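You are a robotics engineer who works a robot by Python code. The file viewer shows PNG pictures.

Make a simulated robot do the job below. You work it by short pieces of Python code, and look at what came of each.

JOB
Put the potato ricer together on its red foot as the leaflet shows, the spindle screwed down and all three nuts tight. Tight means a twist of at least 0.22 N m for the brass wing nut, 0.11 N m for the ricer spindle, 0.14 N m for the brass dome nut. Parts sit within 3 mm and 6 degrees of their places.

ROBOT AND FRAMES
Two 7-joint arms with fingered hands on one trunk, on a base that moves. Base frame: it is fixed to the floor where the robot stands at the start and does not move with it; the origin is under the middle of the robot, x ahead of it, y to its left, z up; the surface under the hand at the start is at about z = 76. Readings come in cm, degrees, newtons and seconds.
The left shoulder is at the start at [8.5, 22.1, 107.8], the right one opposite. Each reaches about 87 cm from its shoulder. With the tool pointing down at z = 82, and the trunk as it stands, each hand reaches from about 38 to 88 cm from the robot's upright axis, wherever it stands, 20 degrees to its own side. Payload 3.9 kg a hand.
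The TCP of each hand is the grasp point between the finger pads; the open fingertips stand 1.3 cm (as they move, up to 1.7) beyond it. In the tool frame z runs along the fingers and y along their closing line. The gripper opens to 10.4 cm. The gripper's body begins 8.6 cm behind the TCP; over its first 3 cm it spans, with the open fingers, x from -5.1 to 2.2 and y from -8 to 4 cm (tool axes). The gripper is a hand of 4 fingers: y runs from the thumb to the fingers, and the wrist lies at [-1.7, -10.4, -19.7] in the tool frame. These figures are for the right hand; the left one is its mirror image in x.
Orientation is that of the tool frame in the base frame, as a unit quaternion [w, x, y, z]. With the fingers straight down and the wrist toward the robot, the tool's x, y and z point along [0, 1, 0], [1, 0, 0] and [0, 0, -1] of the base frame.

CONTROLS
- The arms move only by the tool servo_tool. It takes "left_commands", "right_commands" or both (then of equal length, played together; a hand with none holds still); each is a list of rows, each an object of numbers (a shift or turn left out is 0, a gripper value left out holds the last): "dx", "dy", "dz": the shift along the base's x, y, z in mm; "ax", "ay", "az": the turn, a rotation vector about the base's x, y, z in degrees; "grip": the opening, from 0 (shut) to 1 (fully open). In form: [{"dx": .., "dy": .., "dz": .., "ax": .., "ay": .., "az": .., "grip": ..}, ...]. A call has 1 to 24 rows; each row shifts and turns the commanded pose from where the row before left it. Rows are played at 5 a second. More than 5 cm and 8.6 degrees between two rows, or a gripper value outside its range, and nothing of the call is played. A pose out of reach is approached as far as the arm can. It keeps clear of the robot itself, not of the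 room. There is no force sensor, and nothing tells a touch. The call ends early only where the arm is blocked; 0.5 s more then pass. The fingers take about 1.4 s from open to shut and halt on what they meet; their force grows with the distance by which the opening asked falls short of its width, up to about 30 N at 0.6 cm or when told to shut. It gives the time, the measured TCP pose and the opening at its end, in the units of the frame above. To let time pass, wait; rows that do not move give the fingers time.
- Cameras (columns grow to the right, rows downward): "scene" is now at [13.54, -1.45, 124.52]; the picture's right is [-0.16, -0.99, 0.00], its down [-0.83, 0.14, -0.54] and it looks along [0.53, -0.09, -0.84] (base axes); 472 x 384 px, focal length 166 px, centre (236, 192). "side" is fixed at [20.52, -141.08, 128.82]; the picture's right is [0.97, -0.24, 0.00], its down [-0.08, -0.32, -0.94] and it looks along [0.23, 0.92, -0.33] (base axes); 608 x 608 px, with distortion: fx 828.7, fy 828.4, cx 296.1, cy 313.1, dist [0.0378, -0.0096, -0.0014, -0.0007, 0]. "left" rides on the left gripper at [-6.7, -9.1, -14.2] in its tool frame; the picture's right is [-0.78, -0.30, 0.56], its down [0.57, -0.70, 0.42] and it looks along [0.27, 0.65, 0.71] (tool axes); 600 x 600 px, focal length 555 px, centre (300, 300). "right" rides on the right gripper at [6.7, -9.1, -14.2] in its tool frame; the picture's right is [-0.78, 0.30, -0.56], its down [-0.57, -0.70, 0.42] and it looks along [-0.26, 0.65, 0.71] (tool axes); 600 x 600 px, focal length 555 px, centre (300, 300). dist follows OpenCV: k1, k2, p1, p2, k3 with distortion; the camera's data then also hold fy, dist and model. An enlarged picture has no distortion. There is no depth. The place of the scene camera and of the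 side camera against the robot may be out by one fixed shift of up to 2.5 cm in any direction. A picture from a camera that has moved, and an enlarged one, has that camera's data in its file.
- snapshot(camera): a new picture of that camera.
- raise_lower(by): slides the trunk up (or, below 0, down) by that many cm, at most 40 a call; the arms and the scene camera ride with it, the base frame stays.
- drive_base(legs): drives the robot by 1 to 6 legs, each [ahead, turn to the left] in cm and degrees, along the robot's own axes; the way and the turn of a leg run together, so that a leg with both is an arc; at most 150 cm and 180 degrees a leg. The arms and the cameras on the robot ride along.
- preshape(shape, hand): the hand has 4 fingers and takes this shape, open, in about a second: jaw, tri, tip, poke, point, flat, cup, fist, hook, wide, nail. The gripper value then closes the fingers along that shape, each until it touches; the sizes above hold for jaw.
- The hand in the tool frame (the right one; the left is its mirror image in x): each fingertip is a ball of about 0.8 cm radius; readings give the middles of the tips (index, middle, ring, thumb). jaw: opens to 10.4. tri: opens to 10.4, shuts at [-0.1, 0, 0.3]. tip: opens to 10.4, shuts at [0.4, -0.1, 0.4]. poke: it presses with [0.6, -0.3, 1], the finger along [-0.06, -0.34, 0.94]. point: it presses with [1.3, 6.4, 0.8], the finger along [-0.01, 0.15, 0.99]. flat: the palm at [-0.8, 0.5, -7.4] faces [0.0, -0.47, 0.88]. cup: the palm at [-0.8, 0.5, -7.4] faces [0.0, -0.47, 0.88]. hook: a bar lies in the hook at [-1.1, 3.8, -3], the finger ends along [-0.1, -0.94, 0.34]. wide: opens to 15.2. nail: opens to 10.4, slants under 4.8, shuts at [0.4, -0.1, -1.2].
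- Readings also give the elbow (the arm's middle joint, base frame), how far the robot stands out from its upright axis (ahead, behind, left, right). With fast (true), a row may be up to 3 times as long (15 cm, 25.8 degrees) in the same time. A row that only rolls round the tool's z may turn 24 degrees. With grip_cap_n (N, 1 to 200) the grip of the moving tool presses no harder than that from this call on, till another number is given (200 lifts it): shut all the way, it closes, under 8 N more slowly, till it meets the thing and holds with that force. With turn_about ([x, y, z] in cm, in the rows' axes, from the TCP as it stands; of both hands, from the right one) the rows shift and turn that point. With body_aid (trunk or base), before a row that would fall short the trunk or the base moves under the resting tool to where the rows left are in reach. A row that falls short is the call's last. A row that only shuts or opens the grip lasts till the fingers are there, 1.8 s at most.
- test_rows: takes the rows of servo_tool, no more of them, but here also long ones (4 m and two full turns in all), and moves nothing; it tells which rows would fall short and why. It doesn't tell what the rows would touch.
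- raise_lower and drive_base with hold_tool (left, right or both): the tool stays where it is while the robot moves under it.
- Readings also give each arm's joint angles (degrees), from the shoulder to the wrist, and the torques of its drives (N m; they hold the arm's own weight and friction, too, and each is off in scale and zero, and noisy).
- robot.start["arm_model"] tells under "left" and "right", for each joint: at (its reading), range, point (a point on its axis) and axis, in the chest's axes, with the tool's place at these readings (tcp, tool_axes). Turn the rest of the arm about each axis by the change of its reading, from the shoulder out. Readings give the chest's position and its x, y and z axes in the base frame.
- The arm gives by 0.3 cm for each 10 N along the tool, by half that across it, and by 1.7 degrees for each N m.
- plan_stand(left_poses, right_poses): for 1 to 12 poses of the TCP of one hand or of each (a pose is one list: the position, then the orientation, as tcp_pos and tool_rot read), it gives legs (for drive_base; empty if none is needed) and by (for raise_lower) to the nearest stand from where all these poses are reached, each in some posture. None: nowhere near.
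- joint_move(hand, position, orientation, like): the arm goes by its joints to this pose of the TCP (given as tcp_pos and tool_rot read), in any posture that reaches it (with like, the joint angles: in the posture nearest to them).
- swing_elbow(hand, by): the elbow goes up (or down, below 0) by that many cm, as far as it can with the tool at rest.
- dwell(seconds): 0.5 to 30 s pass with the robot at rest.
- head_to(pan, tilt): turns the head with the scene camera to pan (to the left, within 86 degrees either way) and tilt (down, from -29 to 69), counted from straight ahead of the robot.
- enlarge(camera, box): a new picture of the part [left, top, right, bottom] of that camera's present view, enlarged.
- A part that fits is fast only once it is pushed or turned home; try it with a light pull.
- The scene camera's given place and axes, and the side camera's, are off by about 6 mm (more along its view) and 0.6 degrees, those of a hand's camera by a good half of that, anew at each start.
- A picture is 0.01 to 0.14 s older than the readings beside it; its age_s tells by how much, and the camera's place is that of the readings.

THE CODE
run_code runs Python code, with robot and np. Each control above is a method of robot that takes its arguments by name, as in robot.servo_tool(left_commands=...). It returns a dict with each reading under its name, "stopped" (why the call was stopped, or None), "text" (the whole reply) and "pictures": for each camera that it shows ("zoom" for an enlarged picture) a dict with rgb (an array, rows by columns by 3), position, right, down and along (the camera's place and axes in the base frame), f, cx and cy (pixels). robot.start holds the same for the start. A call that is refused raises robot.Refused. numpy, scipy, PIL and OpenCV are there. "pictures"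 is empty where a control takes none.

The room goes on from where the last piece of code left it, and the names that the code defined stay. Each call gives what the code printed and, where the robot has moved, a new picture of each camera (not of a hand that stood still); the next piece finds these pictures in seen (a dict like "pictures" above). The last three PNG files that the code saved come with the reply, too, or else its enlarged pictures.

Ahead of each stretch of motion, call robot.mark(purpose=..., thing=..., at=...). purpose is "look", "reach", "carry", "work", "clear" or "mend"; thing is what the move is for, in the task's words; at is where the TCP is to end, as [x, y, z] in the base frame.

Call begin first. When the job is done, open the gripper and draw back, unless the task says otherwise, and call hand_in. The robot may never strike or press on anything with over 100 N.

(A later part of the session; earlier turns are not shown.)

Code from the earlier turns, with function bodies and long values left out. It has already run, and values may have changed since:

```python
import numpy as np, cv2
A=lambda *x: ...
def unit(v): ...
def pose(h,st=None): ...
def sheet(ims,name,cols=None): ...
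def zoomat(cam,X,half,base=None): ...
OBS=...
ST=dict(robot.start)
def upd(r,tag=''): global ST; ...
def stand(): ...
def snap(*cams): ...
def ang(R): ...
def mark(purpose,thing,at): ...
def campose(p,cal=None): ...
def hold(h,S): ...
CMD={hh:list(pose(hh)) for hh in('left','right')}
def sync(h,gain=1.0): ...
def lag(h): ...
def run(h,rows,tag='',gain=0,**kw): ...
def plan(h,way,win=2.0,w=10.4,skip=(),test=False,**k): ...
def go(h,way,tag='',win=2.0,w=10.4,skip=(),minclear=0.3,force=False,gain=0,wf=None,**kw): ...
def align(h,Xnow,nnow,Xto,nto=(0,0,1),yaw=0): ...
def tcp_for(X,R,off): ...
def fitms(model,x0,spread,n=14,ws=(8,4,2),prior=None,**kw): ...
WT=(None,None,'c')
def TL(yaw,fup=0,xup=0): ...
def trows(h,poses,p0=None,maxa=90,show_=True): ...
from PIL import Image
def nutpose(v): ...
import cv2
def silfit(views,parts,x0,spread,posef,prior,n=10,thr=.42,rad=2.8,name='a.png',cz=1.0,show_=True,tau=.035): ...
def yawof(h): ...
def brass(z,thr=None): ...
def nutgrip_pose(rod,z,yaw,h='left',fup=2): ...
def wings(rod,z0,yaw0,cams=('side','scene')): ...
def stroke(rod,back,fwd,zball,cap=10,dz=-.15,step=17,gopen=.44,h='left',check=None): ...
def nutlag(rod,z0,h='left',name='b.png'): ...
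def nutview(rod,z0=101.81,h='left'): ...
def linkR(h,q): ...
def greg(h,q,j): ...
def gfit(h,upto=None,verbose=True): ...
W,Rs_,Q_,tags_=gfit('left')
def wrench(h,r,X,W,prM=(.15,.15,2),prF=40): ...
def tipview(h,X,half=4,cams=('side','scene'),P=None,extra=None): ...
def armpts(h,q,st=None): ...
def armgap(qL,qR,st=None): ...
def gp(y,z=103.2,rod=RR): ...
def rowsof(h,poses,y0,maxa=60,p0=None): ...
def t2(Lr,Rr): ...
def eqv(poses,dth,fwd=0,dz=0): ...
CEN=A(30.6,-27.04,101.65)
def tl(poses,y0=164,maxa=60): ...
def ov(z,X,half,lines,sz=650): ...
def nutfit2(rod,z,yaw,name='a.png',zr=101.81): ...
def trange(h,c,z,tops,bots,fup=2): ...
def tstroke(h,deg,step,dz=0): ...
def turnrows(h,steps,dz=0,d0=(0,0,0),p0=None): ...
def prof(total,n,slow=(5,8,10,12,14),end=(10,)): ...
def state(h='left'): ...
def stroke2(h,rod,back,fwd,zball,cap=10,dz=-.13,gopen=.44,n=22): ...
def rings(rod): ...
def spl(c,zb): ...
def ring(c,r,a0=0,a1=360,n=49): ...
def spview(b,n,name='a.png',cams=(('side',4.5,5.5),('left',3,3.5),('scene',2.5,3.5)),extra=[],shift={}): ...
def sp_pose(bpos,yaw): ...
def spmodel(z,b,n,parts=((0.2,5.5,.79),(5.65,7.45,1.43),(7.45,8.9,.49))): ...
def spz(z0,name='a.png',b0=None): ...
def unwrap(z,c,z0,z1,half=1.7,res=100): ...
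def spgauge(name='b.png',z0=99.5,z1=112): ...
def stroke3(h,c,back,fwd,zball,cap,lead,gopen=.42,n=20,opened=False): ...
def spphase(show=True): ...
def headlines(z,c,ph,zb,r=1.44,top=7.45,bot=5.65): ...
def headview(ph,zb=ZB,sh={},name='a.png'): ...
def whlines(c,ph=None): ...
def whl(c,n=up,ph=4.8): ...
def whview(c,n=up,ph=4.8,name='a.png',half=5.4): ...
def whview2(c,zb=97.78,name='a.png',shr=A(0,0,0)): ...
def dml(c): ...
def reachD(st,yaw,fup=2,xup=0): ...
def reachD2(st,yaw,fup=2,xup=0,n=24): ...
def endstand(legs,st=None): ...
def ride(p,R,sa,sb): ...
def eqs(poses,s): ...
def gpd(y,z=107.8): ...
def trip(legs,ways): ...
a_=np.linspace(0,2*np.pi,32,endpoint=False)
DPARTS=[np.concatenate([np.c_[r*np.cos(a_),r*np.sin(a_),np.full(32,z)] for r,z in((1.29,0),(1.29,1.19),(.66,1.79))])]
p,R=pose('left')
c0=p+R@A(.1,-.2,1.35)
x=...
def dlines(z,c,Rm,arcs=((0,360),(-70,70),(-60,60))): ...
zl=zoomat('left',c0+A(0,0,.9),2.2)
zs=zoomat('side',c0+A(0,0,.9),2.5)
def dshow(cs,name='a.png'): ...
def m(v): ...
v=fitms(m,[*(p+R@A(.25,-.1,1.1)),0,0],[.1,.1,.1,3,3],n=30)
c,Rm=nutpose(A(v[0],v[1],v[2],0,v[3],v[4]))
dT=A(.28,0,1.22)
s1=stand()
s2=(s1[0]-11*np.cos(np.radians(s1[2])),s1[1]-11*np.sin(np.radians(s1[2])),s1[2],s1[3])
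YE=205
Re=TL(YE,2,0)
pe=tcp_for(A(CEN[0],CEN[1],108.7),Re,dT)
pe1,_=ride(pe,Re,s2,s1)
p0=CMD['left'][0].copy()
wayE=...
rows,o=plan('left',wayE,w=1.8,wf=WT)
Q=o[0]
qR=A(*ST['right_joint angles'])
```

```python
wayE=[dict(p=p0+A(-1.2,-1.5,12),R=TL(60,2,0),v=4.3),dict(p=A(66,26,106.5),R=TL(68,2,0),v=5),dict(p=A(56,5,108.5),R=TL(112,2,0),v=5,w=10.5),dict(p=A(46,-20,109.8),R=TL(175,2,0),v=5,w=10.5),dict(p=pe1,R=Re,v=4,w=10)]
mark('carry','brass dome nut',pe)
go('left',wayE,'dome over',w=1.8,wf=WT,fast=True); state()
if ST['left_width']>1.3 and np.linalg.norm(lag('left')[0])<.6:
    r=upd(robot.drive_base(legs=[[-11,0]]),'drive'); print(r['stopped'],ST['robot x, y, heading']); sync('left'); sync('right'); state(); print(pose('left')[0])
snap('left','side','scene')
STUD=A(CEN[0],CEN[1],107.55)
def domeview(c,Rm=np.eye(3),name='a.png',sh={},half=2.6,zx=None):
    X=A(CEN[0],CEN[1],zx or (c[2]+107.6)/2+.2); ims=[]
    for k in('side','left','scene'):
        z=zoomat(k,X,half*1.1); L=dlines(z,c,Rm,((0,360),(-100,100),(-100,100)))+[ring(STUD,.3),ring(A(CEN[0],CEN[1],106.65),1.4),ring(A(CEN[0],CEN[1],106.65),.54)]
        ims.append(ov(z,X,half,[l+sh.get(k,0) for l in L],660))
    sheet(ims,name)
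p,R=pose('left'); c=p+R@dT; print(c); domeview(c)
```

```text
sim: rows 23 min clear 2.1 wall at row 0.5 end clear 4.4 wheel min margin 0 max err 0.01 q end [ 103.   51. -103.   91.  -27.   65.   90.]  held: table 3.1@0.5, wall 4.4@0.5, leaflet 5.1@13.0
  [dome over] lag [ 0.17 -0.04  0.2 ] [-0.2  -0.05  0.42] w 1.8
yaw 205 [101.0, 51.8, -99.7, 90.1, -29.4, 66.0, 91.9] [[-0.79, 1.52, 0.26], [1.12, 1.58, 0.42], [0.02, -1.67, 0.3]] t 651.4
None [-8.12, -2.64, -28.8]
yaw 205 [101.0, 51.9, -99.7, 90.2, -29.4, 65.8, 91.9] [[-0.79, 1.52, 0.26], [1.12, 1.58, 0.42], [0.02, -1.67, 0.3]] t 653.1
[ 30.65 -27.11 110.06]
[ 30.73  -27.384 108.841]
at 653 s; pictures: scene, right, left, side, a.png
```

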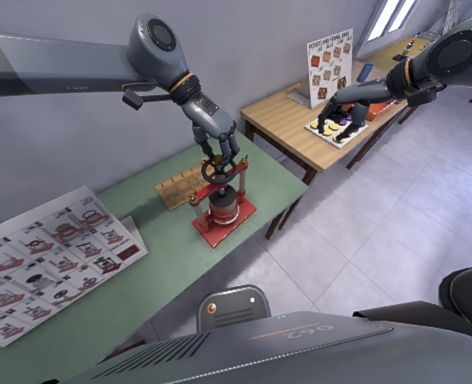

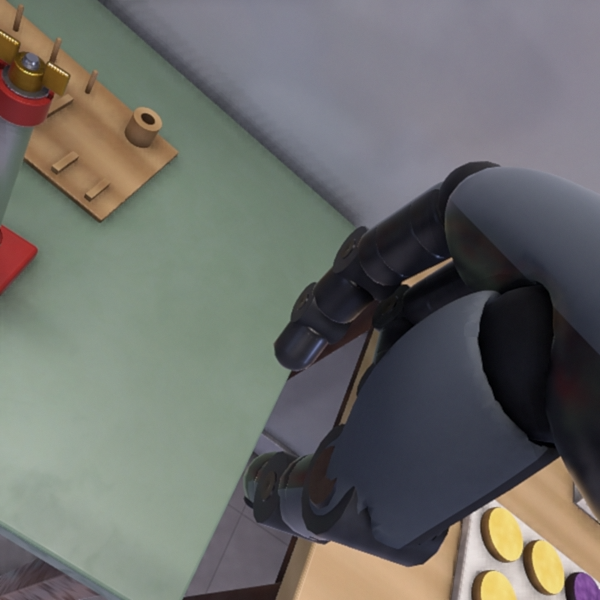

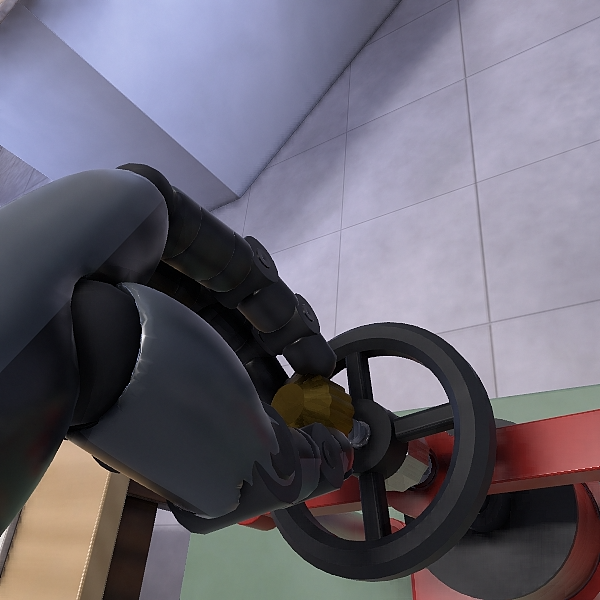

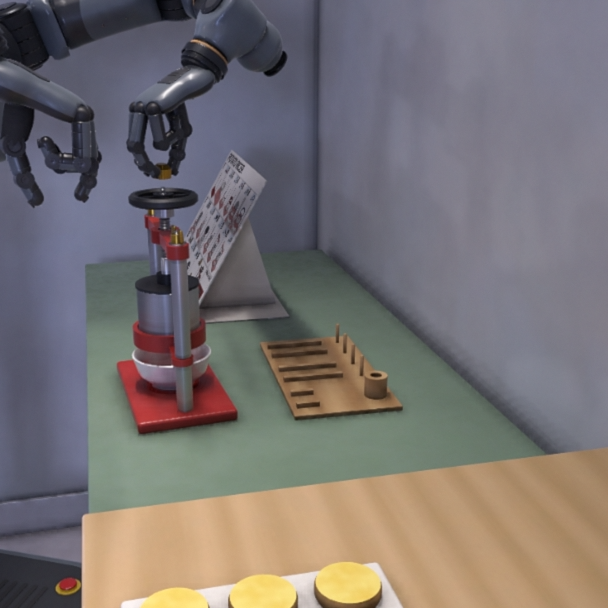

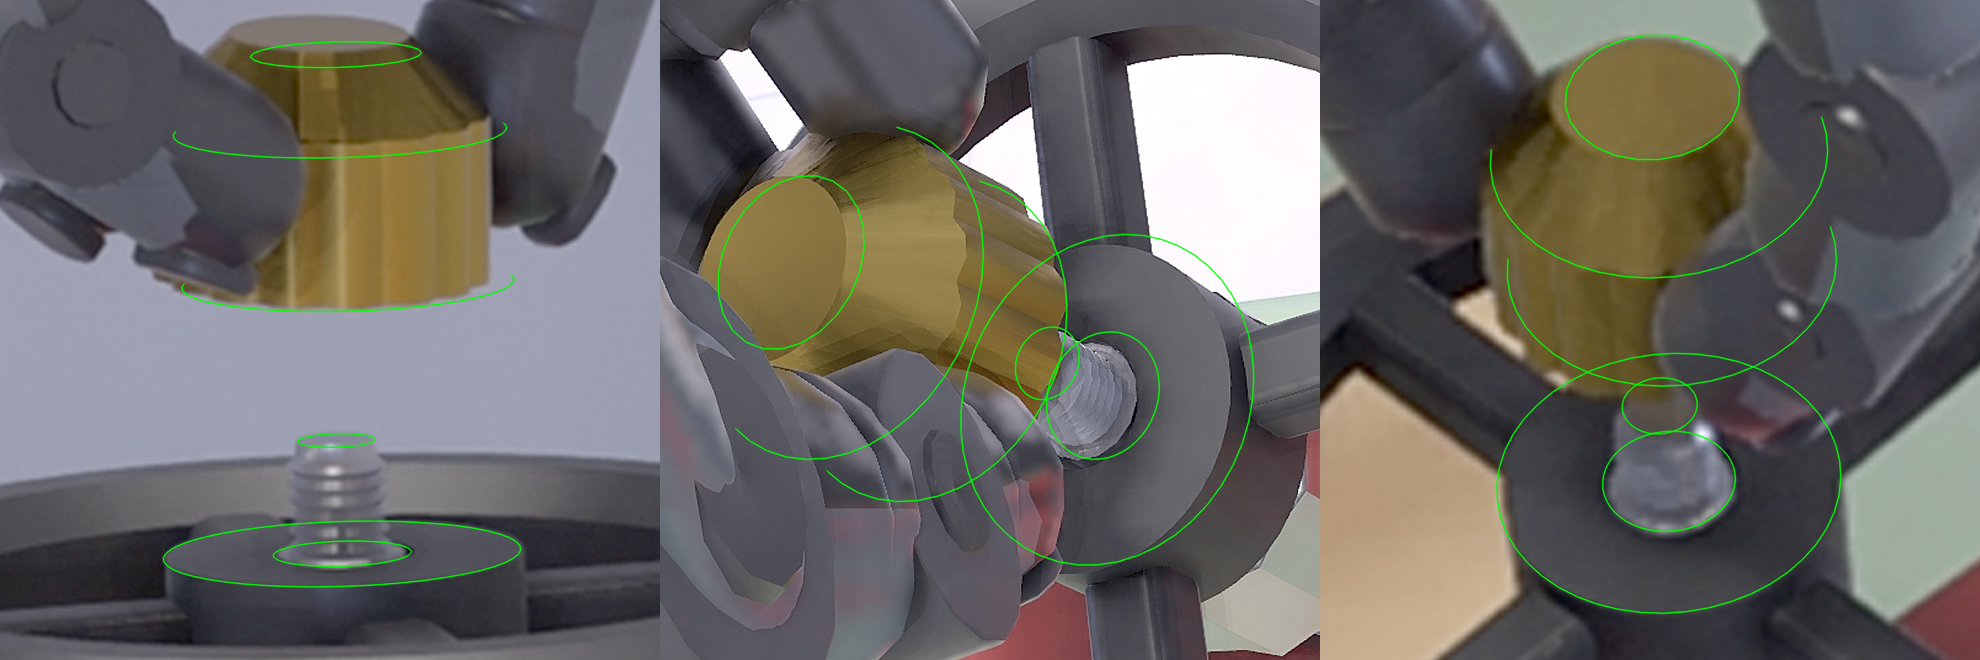

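```python
DG=((.70,1.91),(1.30,1.29),(1.30,0))
DPARTS=[np.concatenate([np.c_[r*np.cos(a_),r*np.sin(a_),np.full(32,z)] for r,z in DG])]
def dlines(z,c,Rm,arcs=((0,360),(-70,70),(-60,60))):
    cp=campose(z)[0]; a0=np.degrees(np.arctan2(*(cp-c)[[1,0]]))
    return [c+ring(A(0,0,h_),r,a0+a,a0+b,25)@Rm.T for (r,h_),(a,b) in zip(DG,arcs)]
HUB=A(CEN[0],CEN[1],106.65)
def studshift(z,arcs=(-70,70)):
    cp=campose(z)[0]; a0=np.degrees(np.arctan2(*(cp-HUB)[[1,0]]))
    m=lambda v:[(z,ring(HUB+A(v[0],v[1],0),.5,a0+arcs[0],a0+arcs[1],25)),(z,ring(HUB+A(v[0],v[1],0),1.4,a0-60,a0+60,25))]
    return A(*fitms(m,[0,0],[.12,.12],n=14),0)
def domefit(c0,name='a.png'):
    Z={k:zoomat(k,(c0+A(0,0,.9)+HUB)/2,3.2) for k in('side','left','scene')}
    sh={'side':A(0,0,0),'left':studshift(Z['left']),'scene':studshift(Z['scene'])}
    x=silfit([(Z[k],sh[k]) for k in Z],DPARTS,[*c0,0,0,0],A(.08,.08,.05,.01,1.5,1.5),nutpose,[1,1,.5,.01,5,5],name='b.png',n=8,cz=.9,rad=1.9); c,Rm=nutpose(x)
    print('dome-stud',(c-STUD).round(2),'tilt',np.degrees(Rm[:2,2]).round(1),sh); domeview(c,Rm,name,sh); return c,Rm
c,Rm=domefit(A(30.53,-27.25,108.85))
```

```text
fit [ 0.064 -0.202] q ['0.52', '0.49', '0.49', '0.49']
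  fit [-0.085 -0.001] q ['0.58', '0.58', '0.58', '0.58']
  sil [ 30.6  -27.18 108.83  -0.     0.95   1.83] ['212', '212', '212', '212', '212']
dome-stud [-0.   -0.14  1.28] tilt [ 1.8 -1. ] {'side': array([0., 0., 0.]), 'left': array([ 0.064, -0.202,  0.   ]), 'scene': array([-0.085, -0.001,  0.   ])}
at 653 s; pictures: b.png, a.png
```

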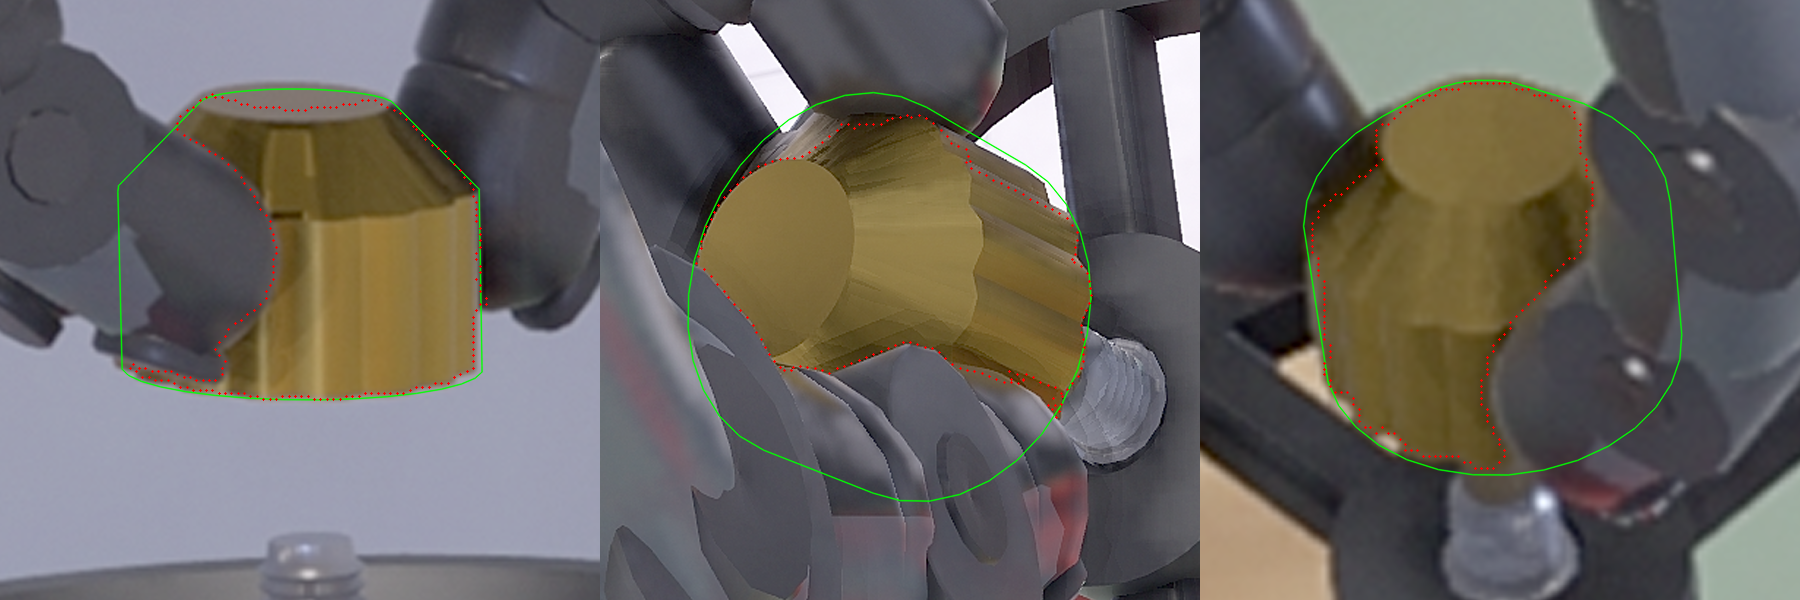

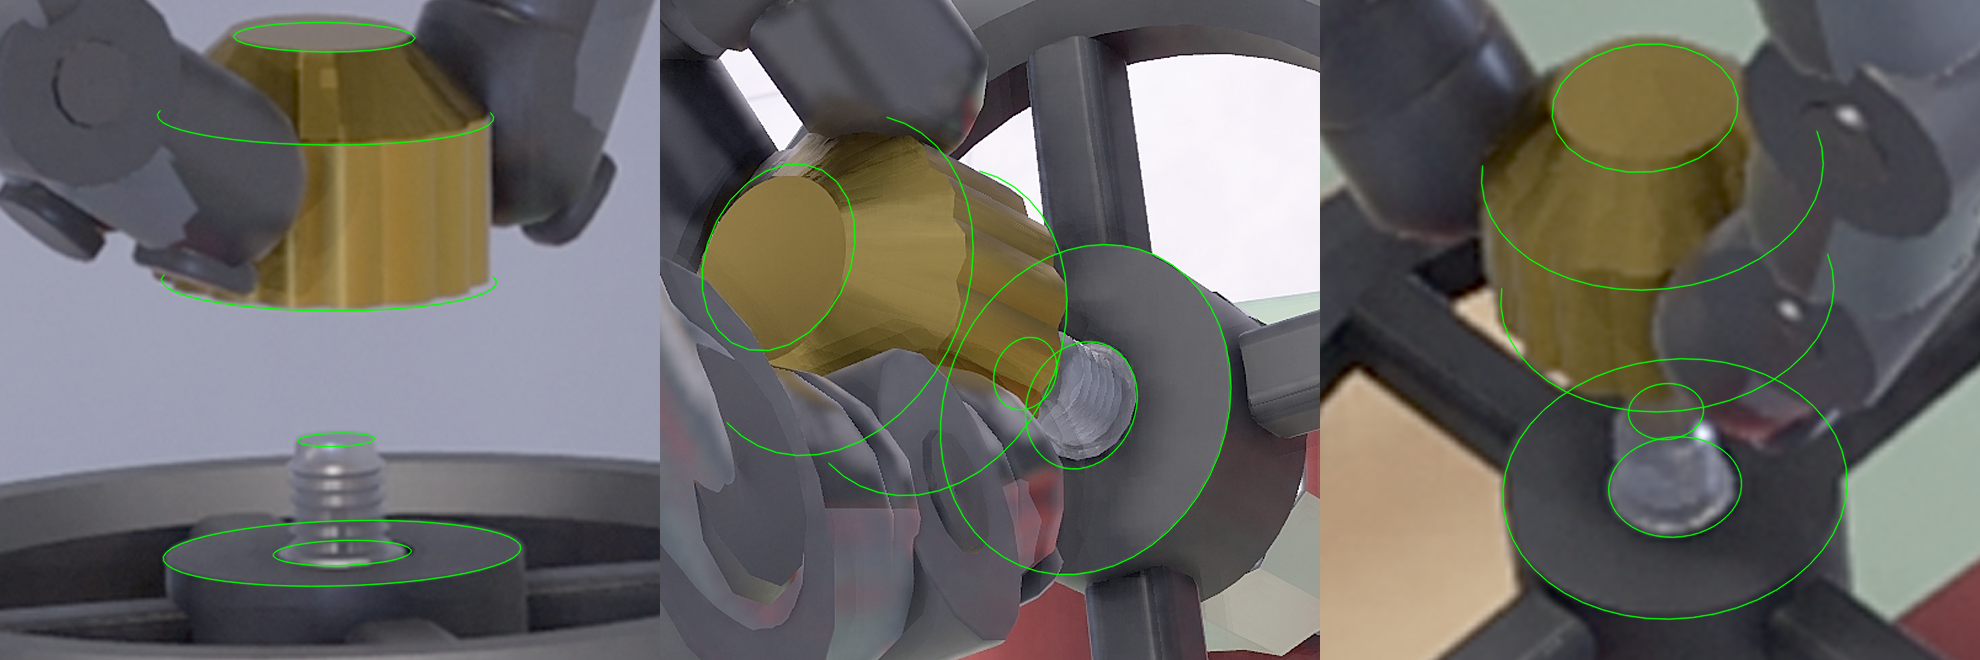

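```python
cN=A(30.56,-27.18,108.83); nN=unit(A(np.radians(2.0),np.radians(-.8),1))
p1,R1=align('left',cN,nN,STUD+A(0,0,.2))
go('left',[dict(p=p1,R=R1,v=.45)],'dome align',w=1.8,wf=WT,force=True,win=1.0)
snap('left','side','scene'); c,Rm=domefit(STUD+A(0,0,.2))
```

```text
sim: rows 4 min clear 0.8 stud at row 4.0 end clear 0.8 stud min margin 47 max err 0.00 q end [ 101.   52. -100.   92.  -31.   63.   91.]  held: stud -0.5@4.0, wheel 0.4@4.0, spindle 1.8@4.0
  [dome align] lag [-0.19 -0.03 -0.06] [-0.01  0.07  0.03] w 1.79
  fit [-0.045 -0.136] q ['0.39', '0.39', '0.17', '0.17']
  fit [0.091 0.216] q ['0.26', '0.26', '0.26', '0.26']
  sil [ 30.72 -26.9  107.7   -0.     7.3   -8.16] ['253', '253', '253', '253', '253']
dome-stud [0.12 0.14 0.15] tilt [-8.1 -7.3] {'side': array([0., 0., 0.]), 'left': array([-0.045, -0.136,  0.   ]), 'scene': array([0.091, 0.216, 0.   ])}
at 655 s; pictures: scene, left, side, b.png, a.png
```

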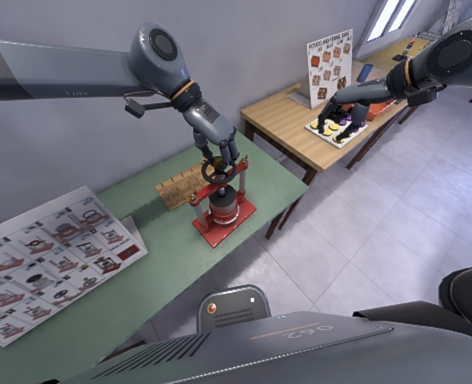

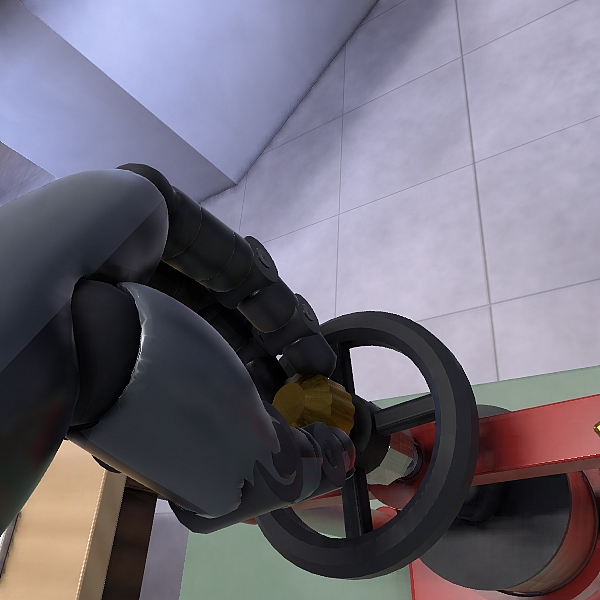

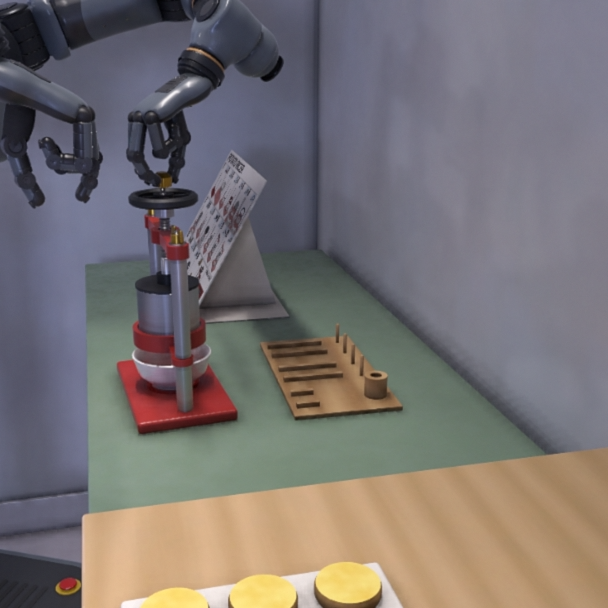

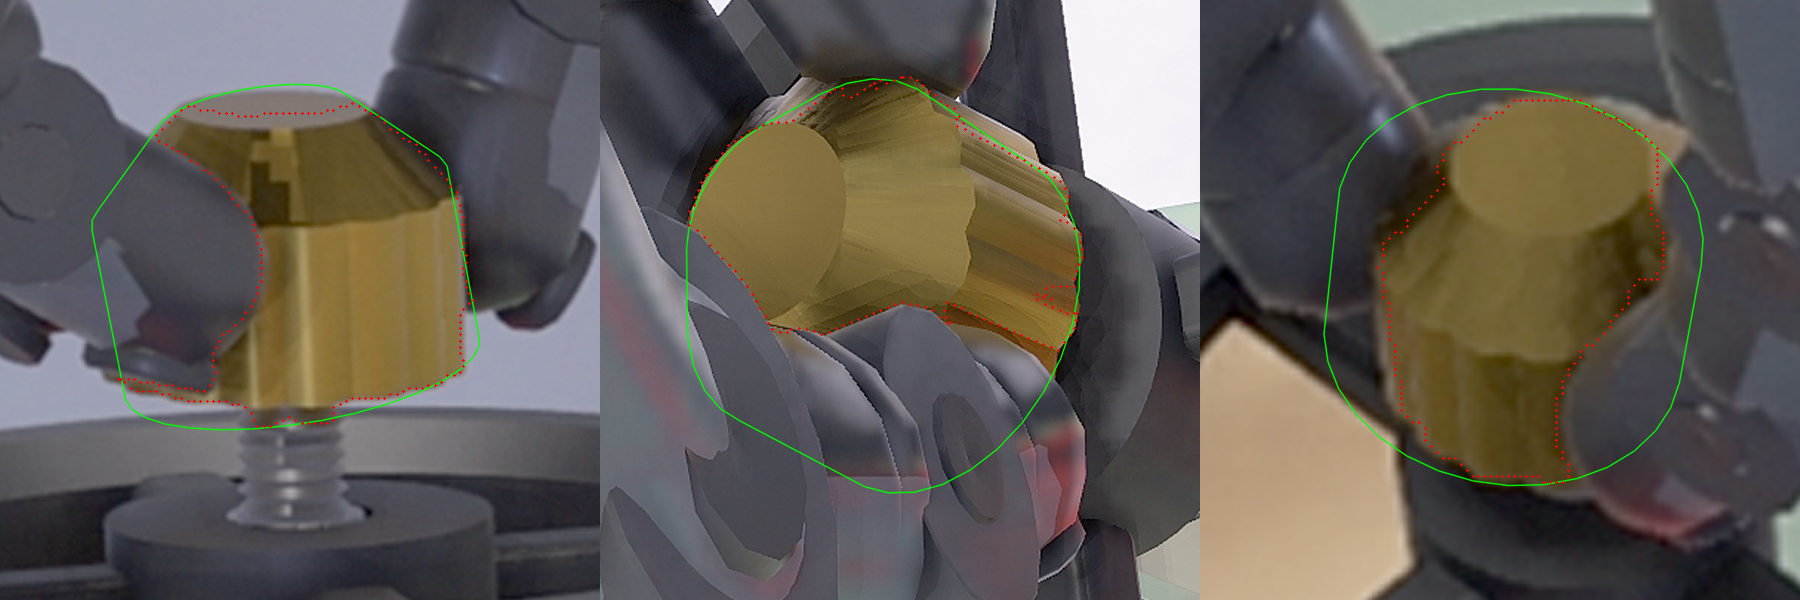

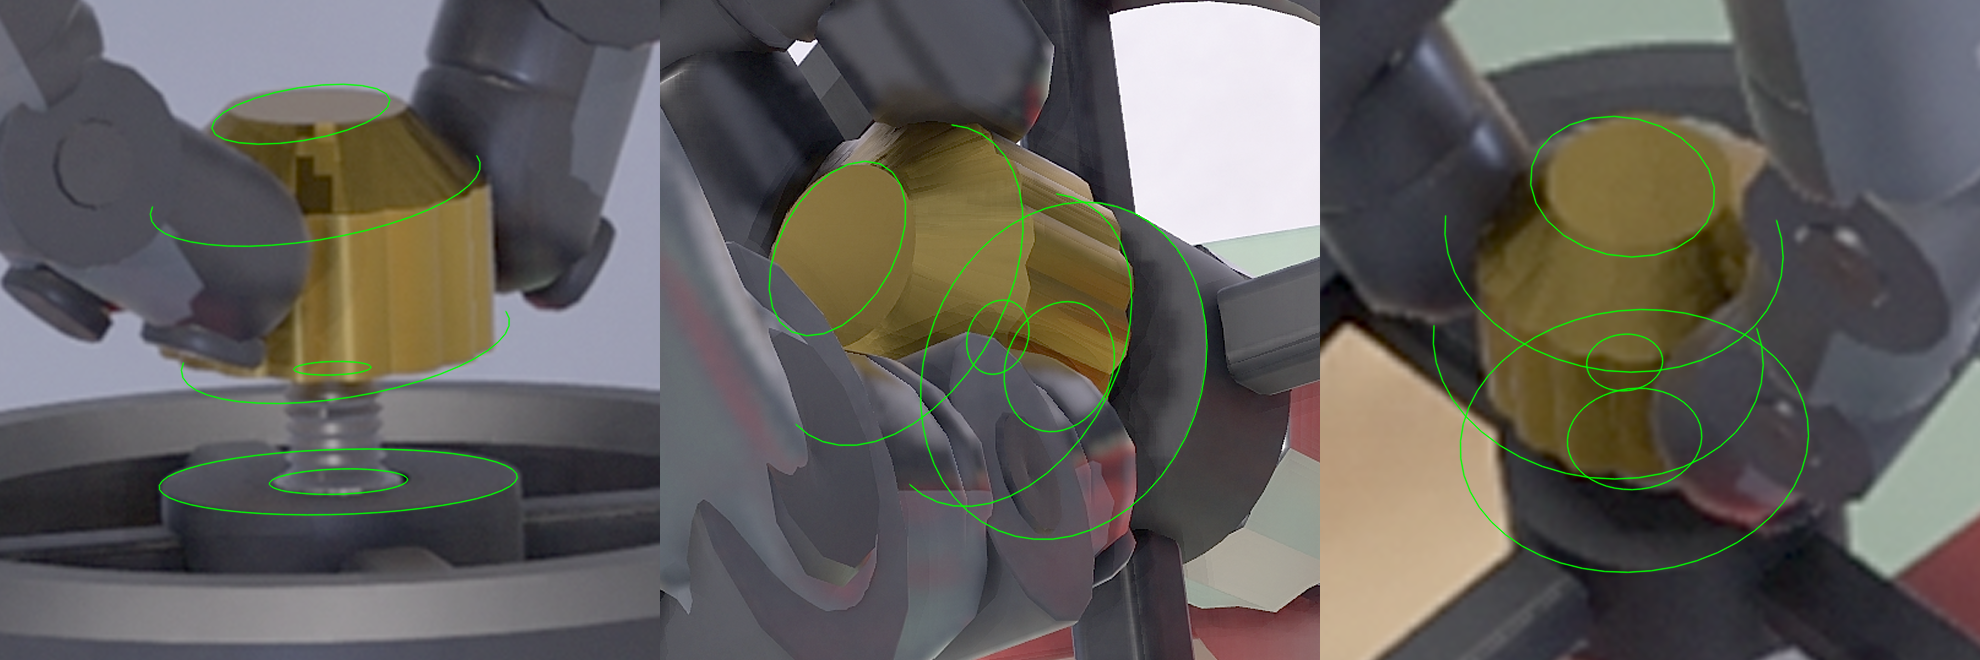

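```python
SHD={'scene':A(-.085,0,0),'left':A(-.045,-.136,0)}
domeview(STUD+A(0,0,.17),sh=SHD,half=2.2)
```

```text
at 655 s; pictures: a.png
```

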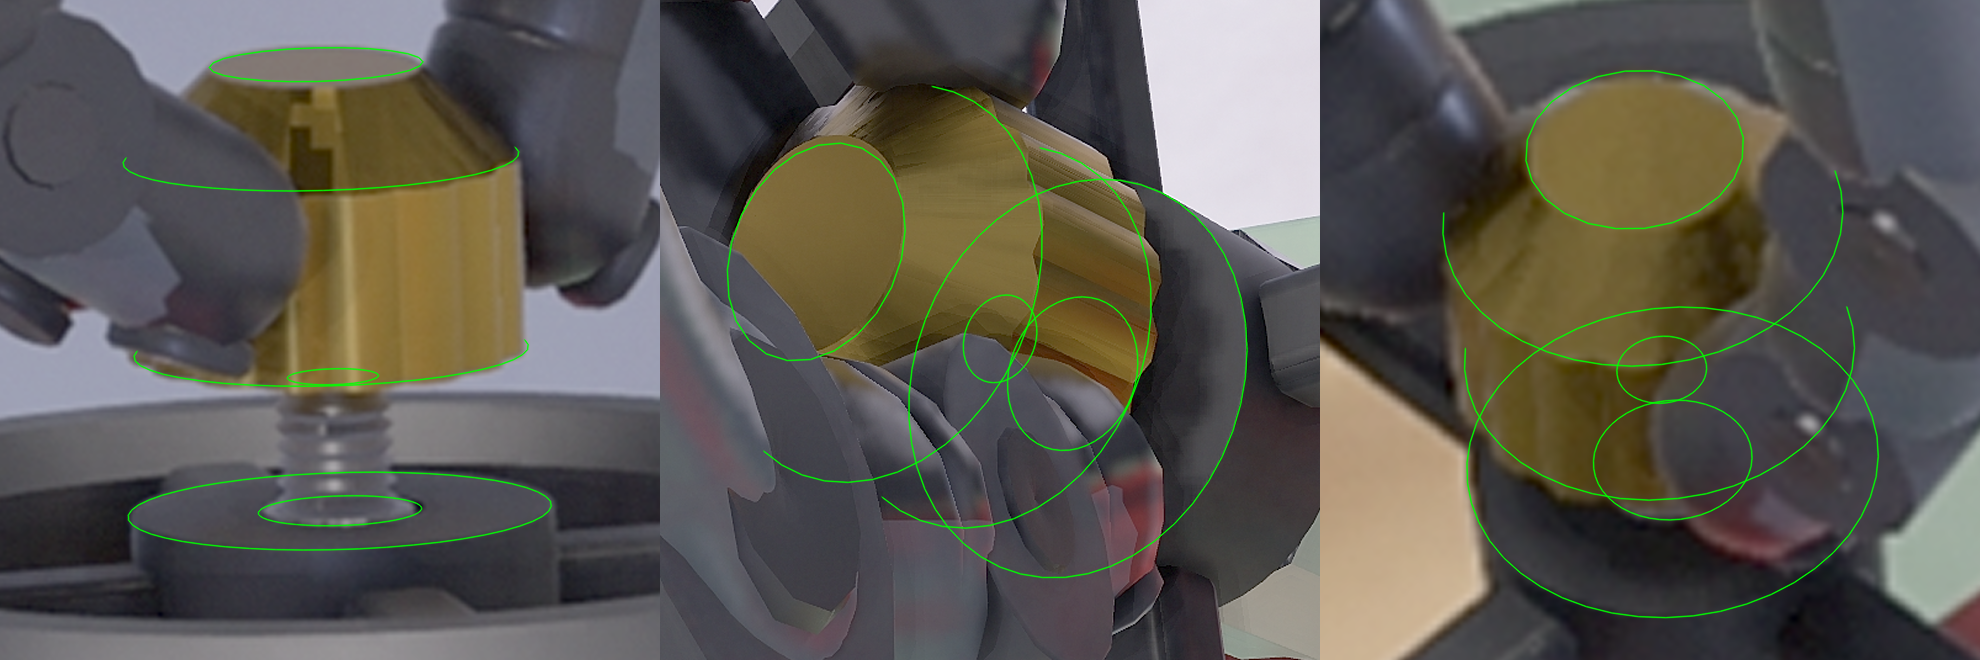

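```python
w0=wrench('left',ST,STUD,W)[0]
run('left',[dict(dx=.2,dy=-.3,dz=-1.5),dict(dz=-2),dict(dz=-2)],'dome on'); state()
print(w0.round(1),wrench('left',ST,STUD,W)[0].round(1))
snap('left','side','scene'); domeview(STUD+A(0,0,-.38),sh=SHD,half=2.2,zx=107.9)
```

```text
[dome on] lag [-0.12  0.04 -0.02] [-0.01  0.07  0.03] w 1.8
yaw 205 [100.2, 52.4, -100.3, 92.2, -31.6, 62.8, 91.4] [[-0.79, 1.52, 0.26], [1.18, 1.5, 0.29], [-0.12, -1.81, 0.3]] t 656.0
[-0.1 -0.2 -0.3  0.   0.  -0. ] [-0.7 -0.1 -0.5 -0.   0.   0. ]
at 656 s; pictures: scene, left, side, a.png
```

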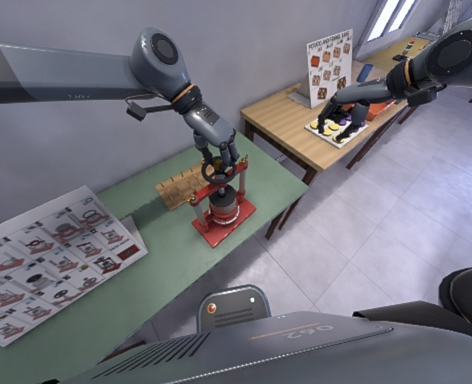

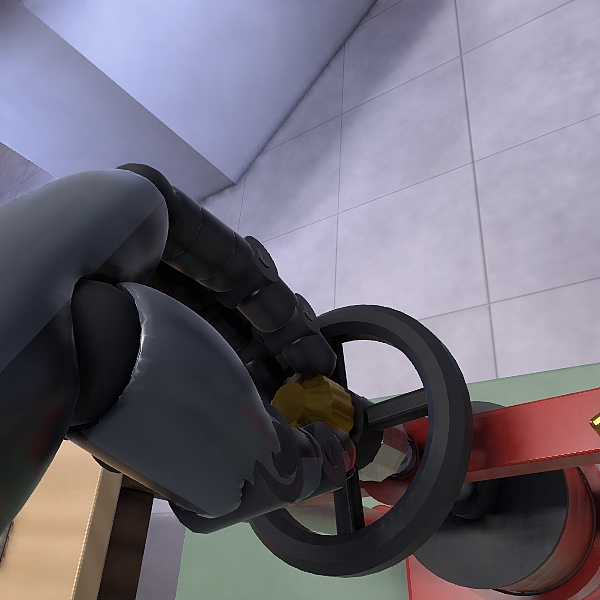

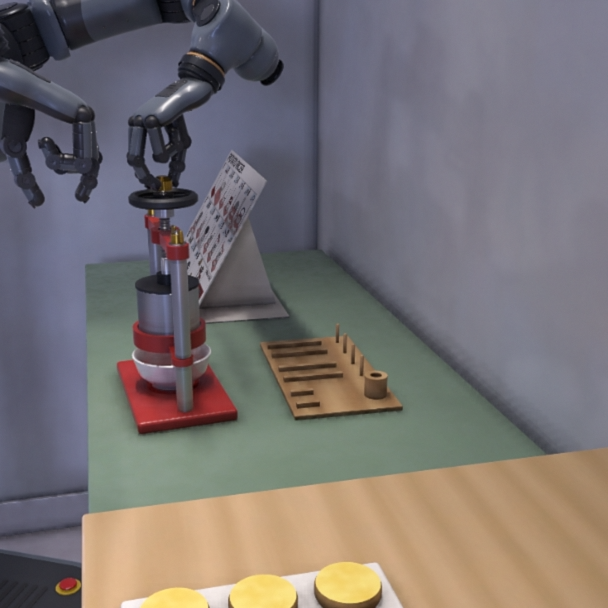

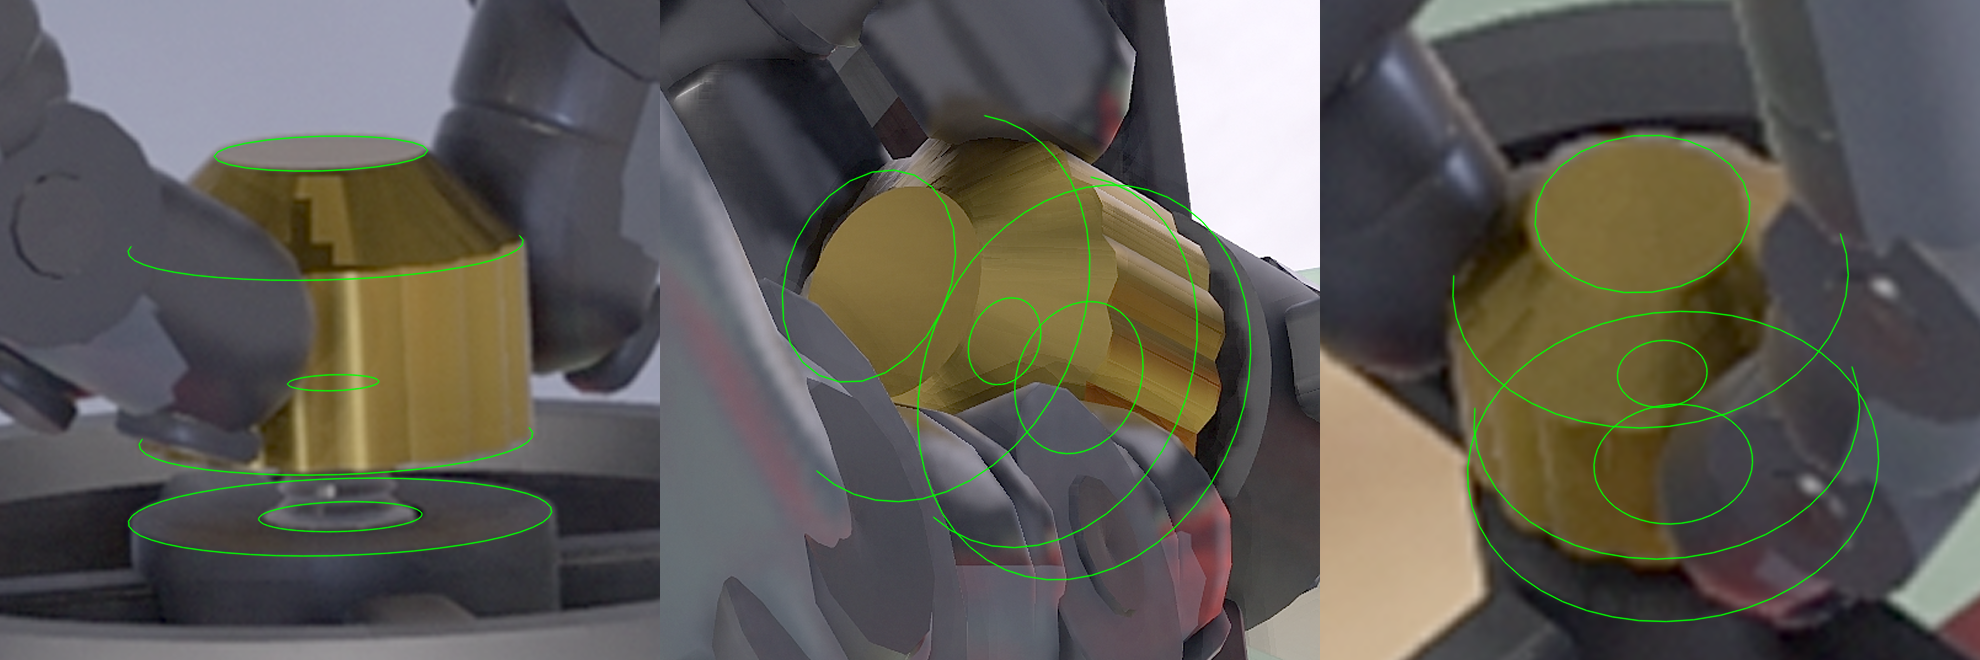

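```python
def domez(z0,show=False):
    snap('side'); z=zoomat('side',A(CEN[0],CEN[1],z0+1),2.5); im,xs,zs=unwrap(z,CEN,106.3,110.2,1.9,120)
    r_,g_,b_=[im[...,k] for k in range(3)]; y=(r_+g_)/2-b_; DH.append((im,xs,zs)); return im,xs,zs
DH=[]
def dsheet(name='b.png',k=4):
    ims=[]
    for im,xs,zs in DH[-k:]:
        I=np.clip(255*(np.clip(im,0,255)/255)**.7,0,255).astype('uint8').copy()
        for zz in np.arange(106.5,110.1,.5):
            v=int(round((zs[0]-zz)*120)); cv2.line(I,(0,v),(I.shape[1],v),(0,255,0),1) if zz%1==0 else cv2.line(I,(0,v),(40,v),(0,255,0),1); cv2.putText(I,'%.1f'%zz,(2,v-3),0,.4,(0,255,0),1)
        ims.append(Image.fromarray(I))
    sheet(ims,name)
domez(107.2)
run('left',[dict(dz=-1),dict(dz=-1)],'dome on'); state()
print(wrench('left',ST,STUD,W)[0].round(1)); domez(107.1); dsheet()
snap('left','scene'); domeview(STUD+A(0,0,-.5),sh=SHD,half=2.2,zx=107.9)
```

```text
[dome on] lag [-0.13  0.03  0.14] [-0.17  0.04 -0.13] w 1.85
yaw 205 [100.1, 52.4, -100.2, 92.2, -31.6, 62.7, 91.4] [[-0.79, 1.52, 0.26], [1.18, 1.5, 0.29], [-0.13, -1.72, 0.36]] t 656.7
[-0.3  0.7  2.8 -0.1  0.  -0.1]
at 657 s; pictures: scene, side, b.png, a.png
```

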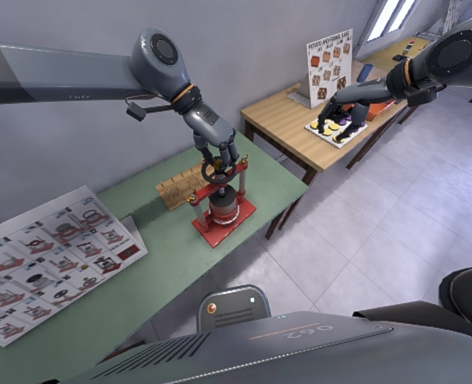

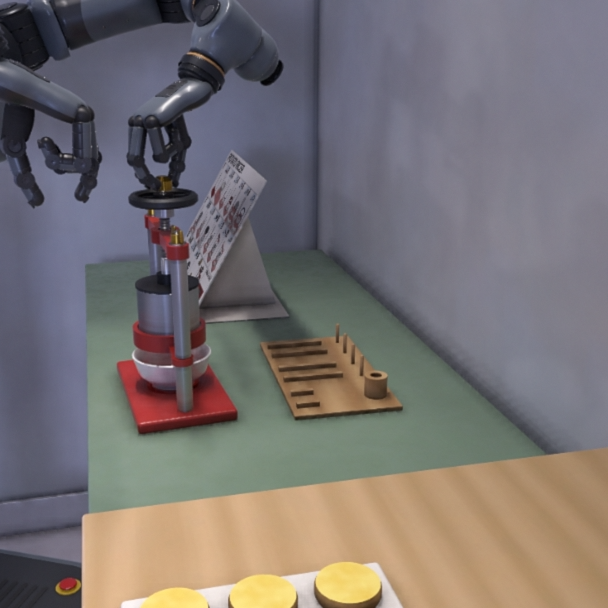

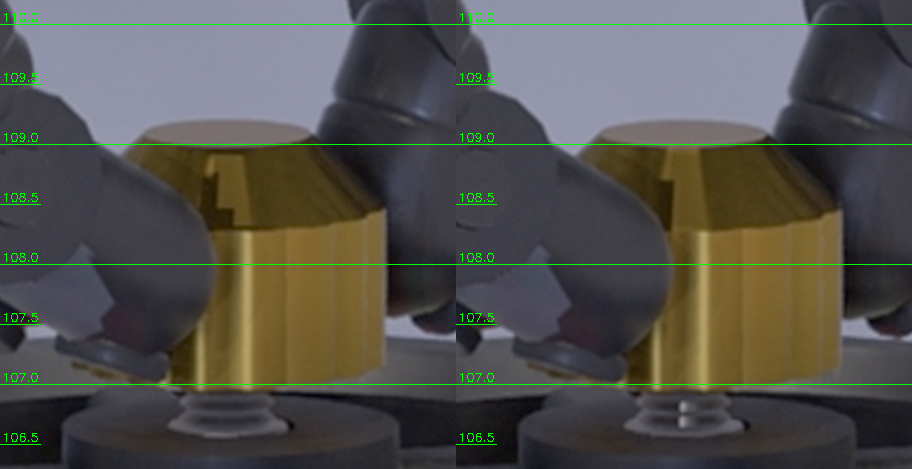

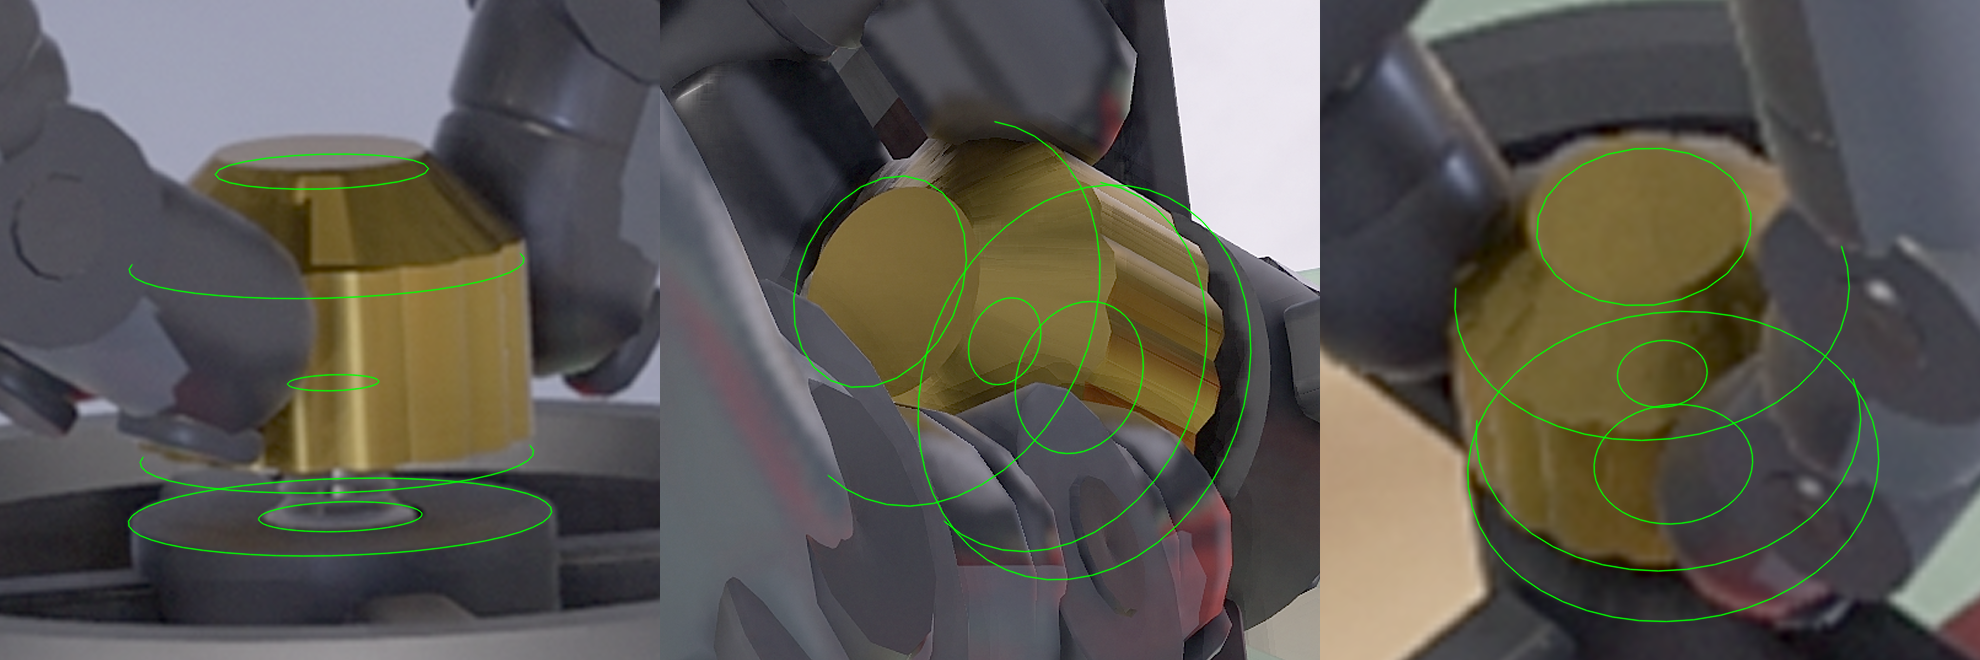

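```python
import inspect
state('left'); print(pose('left')[0], lag('left'))
p,R=CMD['left']; pm,Rm_=pose('left')
c=A(CEN[0],CEN[1],107.18+1.0)
print('axis in measured tool',(c-pm)@Rm_,' in CMD',(c-p)@R)
print(ang(R@TL(yawof('left'),2,0).T), ang(R@TL(yawof('left'),0,0).T))
domeview(A(CEN[0],CEN[1],107.18),sh=SHD)
print(wrench('left',ST,CMD['left'][0],W))
```

```text
yaw 205 [100.1, 52.4, -100.2, 92.2, -31.6, 62.7, 91.4] [[-0.79, 1.52, 0.26], [1.18, 1.5, 0.29], [-0.13, -1.72, 0.36]] t 656.7
[ 30.54 -26.95 108.37] (array([-0.127,  0.033,  0.139]), array([-0.172,  0.035, -0.129]))
axis in measured tool [ 0.101 -0.019  0.193]  in CMD [0.022 0.084 0.053]
[-0.942 -1.955  0.039] [-1.796 -0.147  0.009]
(array([-0.308,  0.731,  2.823, -0.077,  0.02 , -0.071]), array([0.681, 0.869, 0.799, 0.141, 0.128, 0.102]), np.float64(1.717247522644193))
at 657 s; pictures: a.png
```

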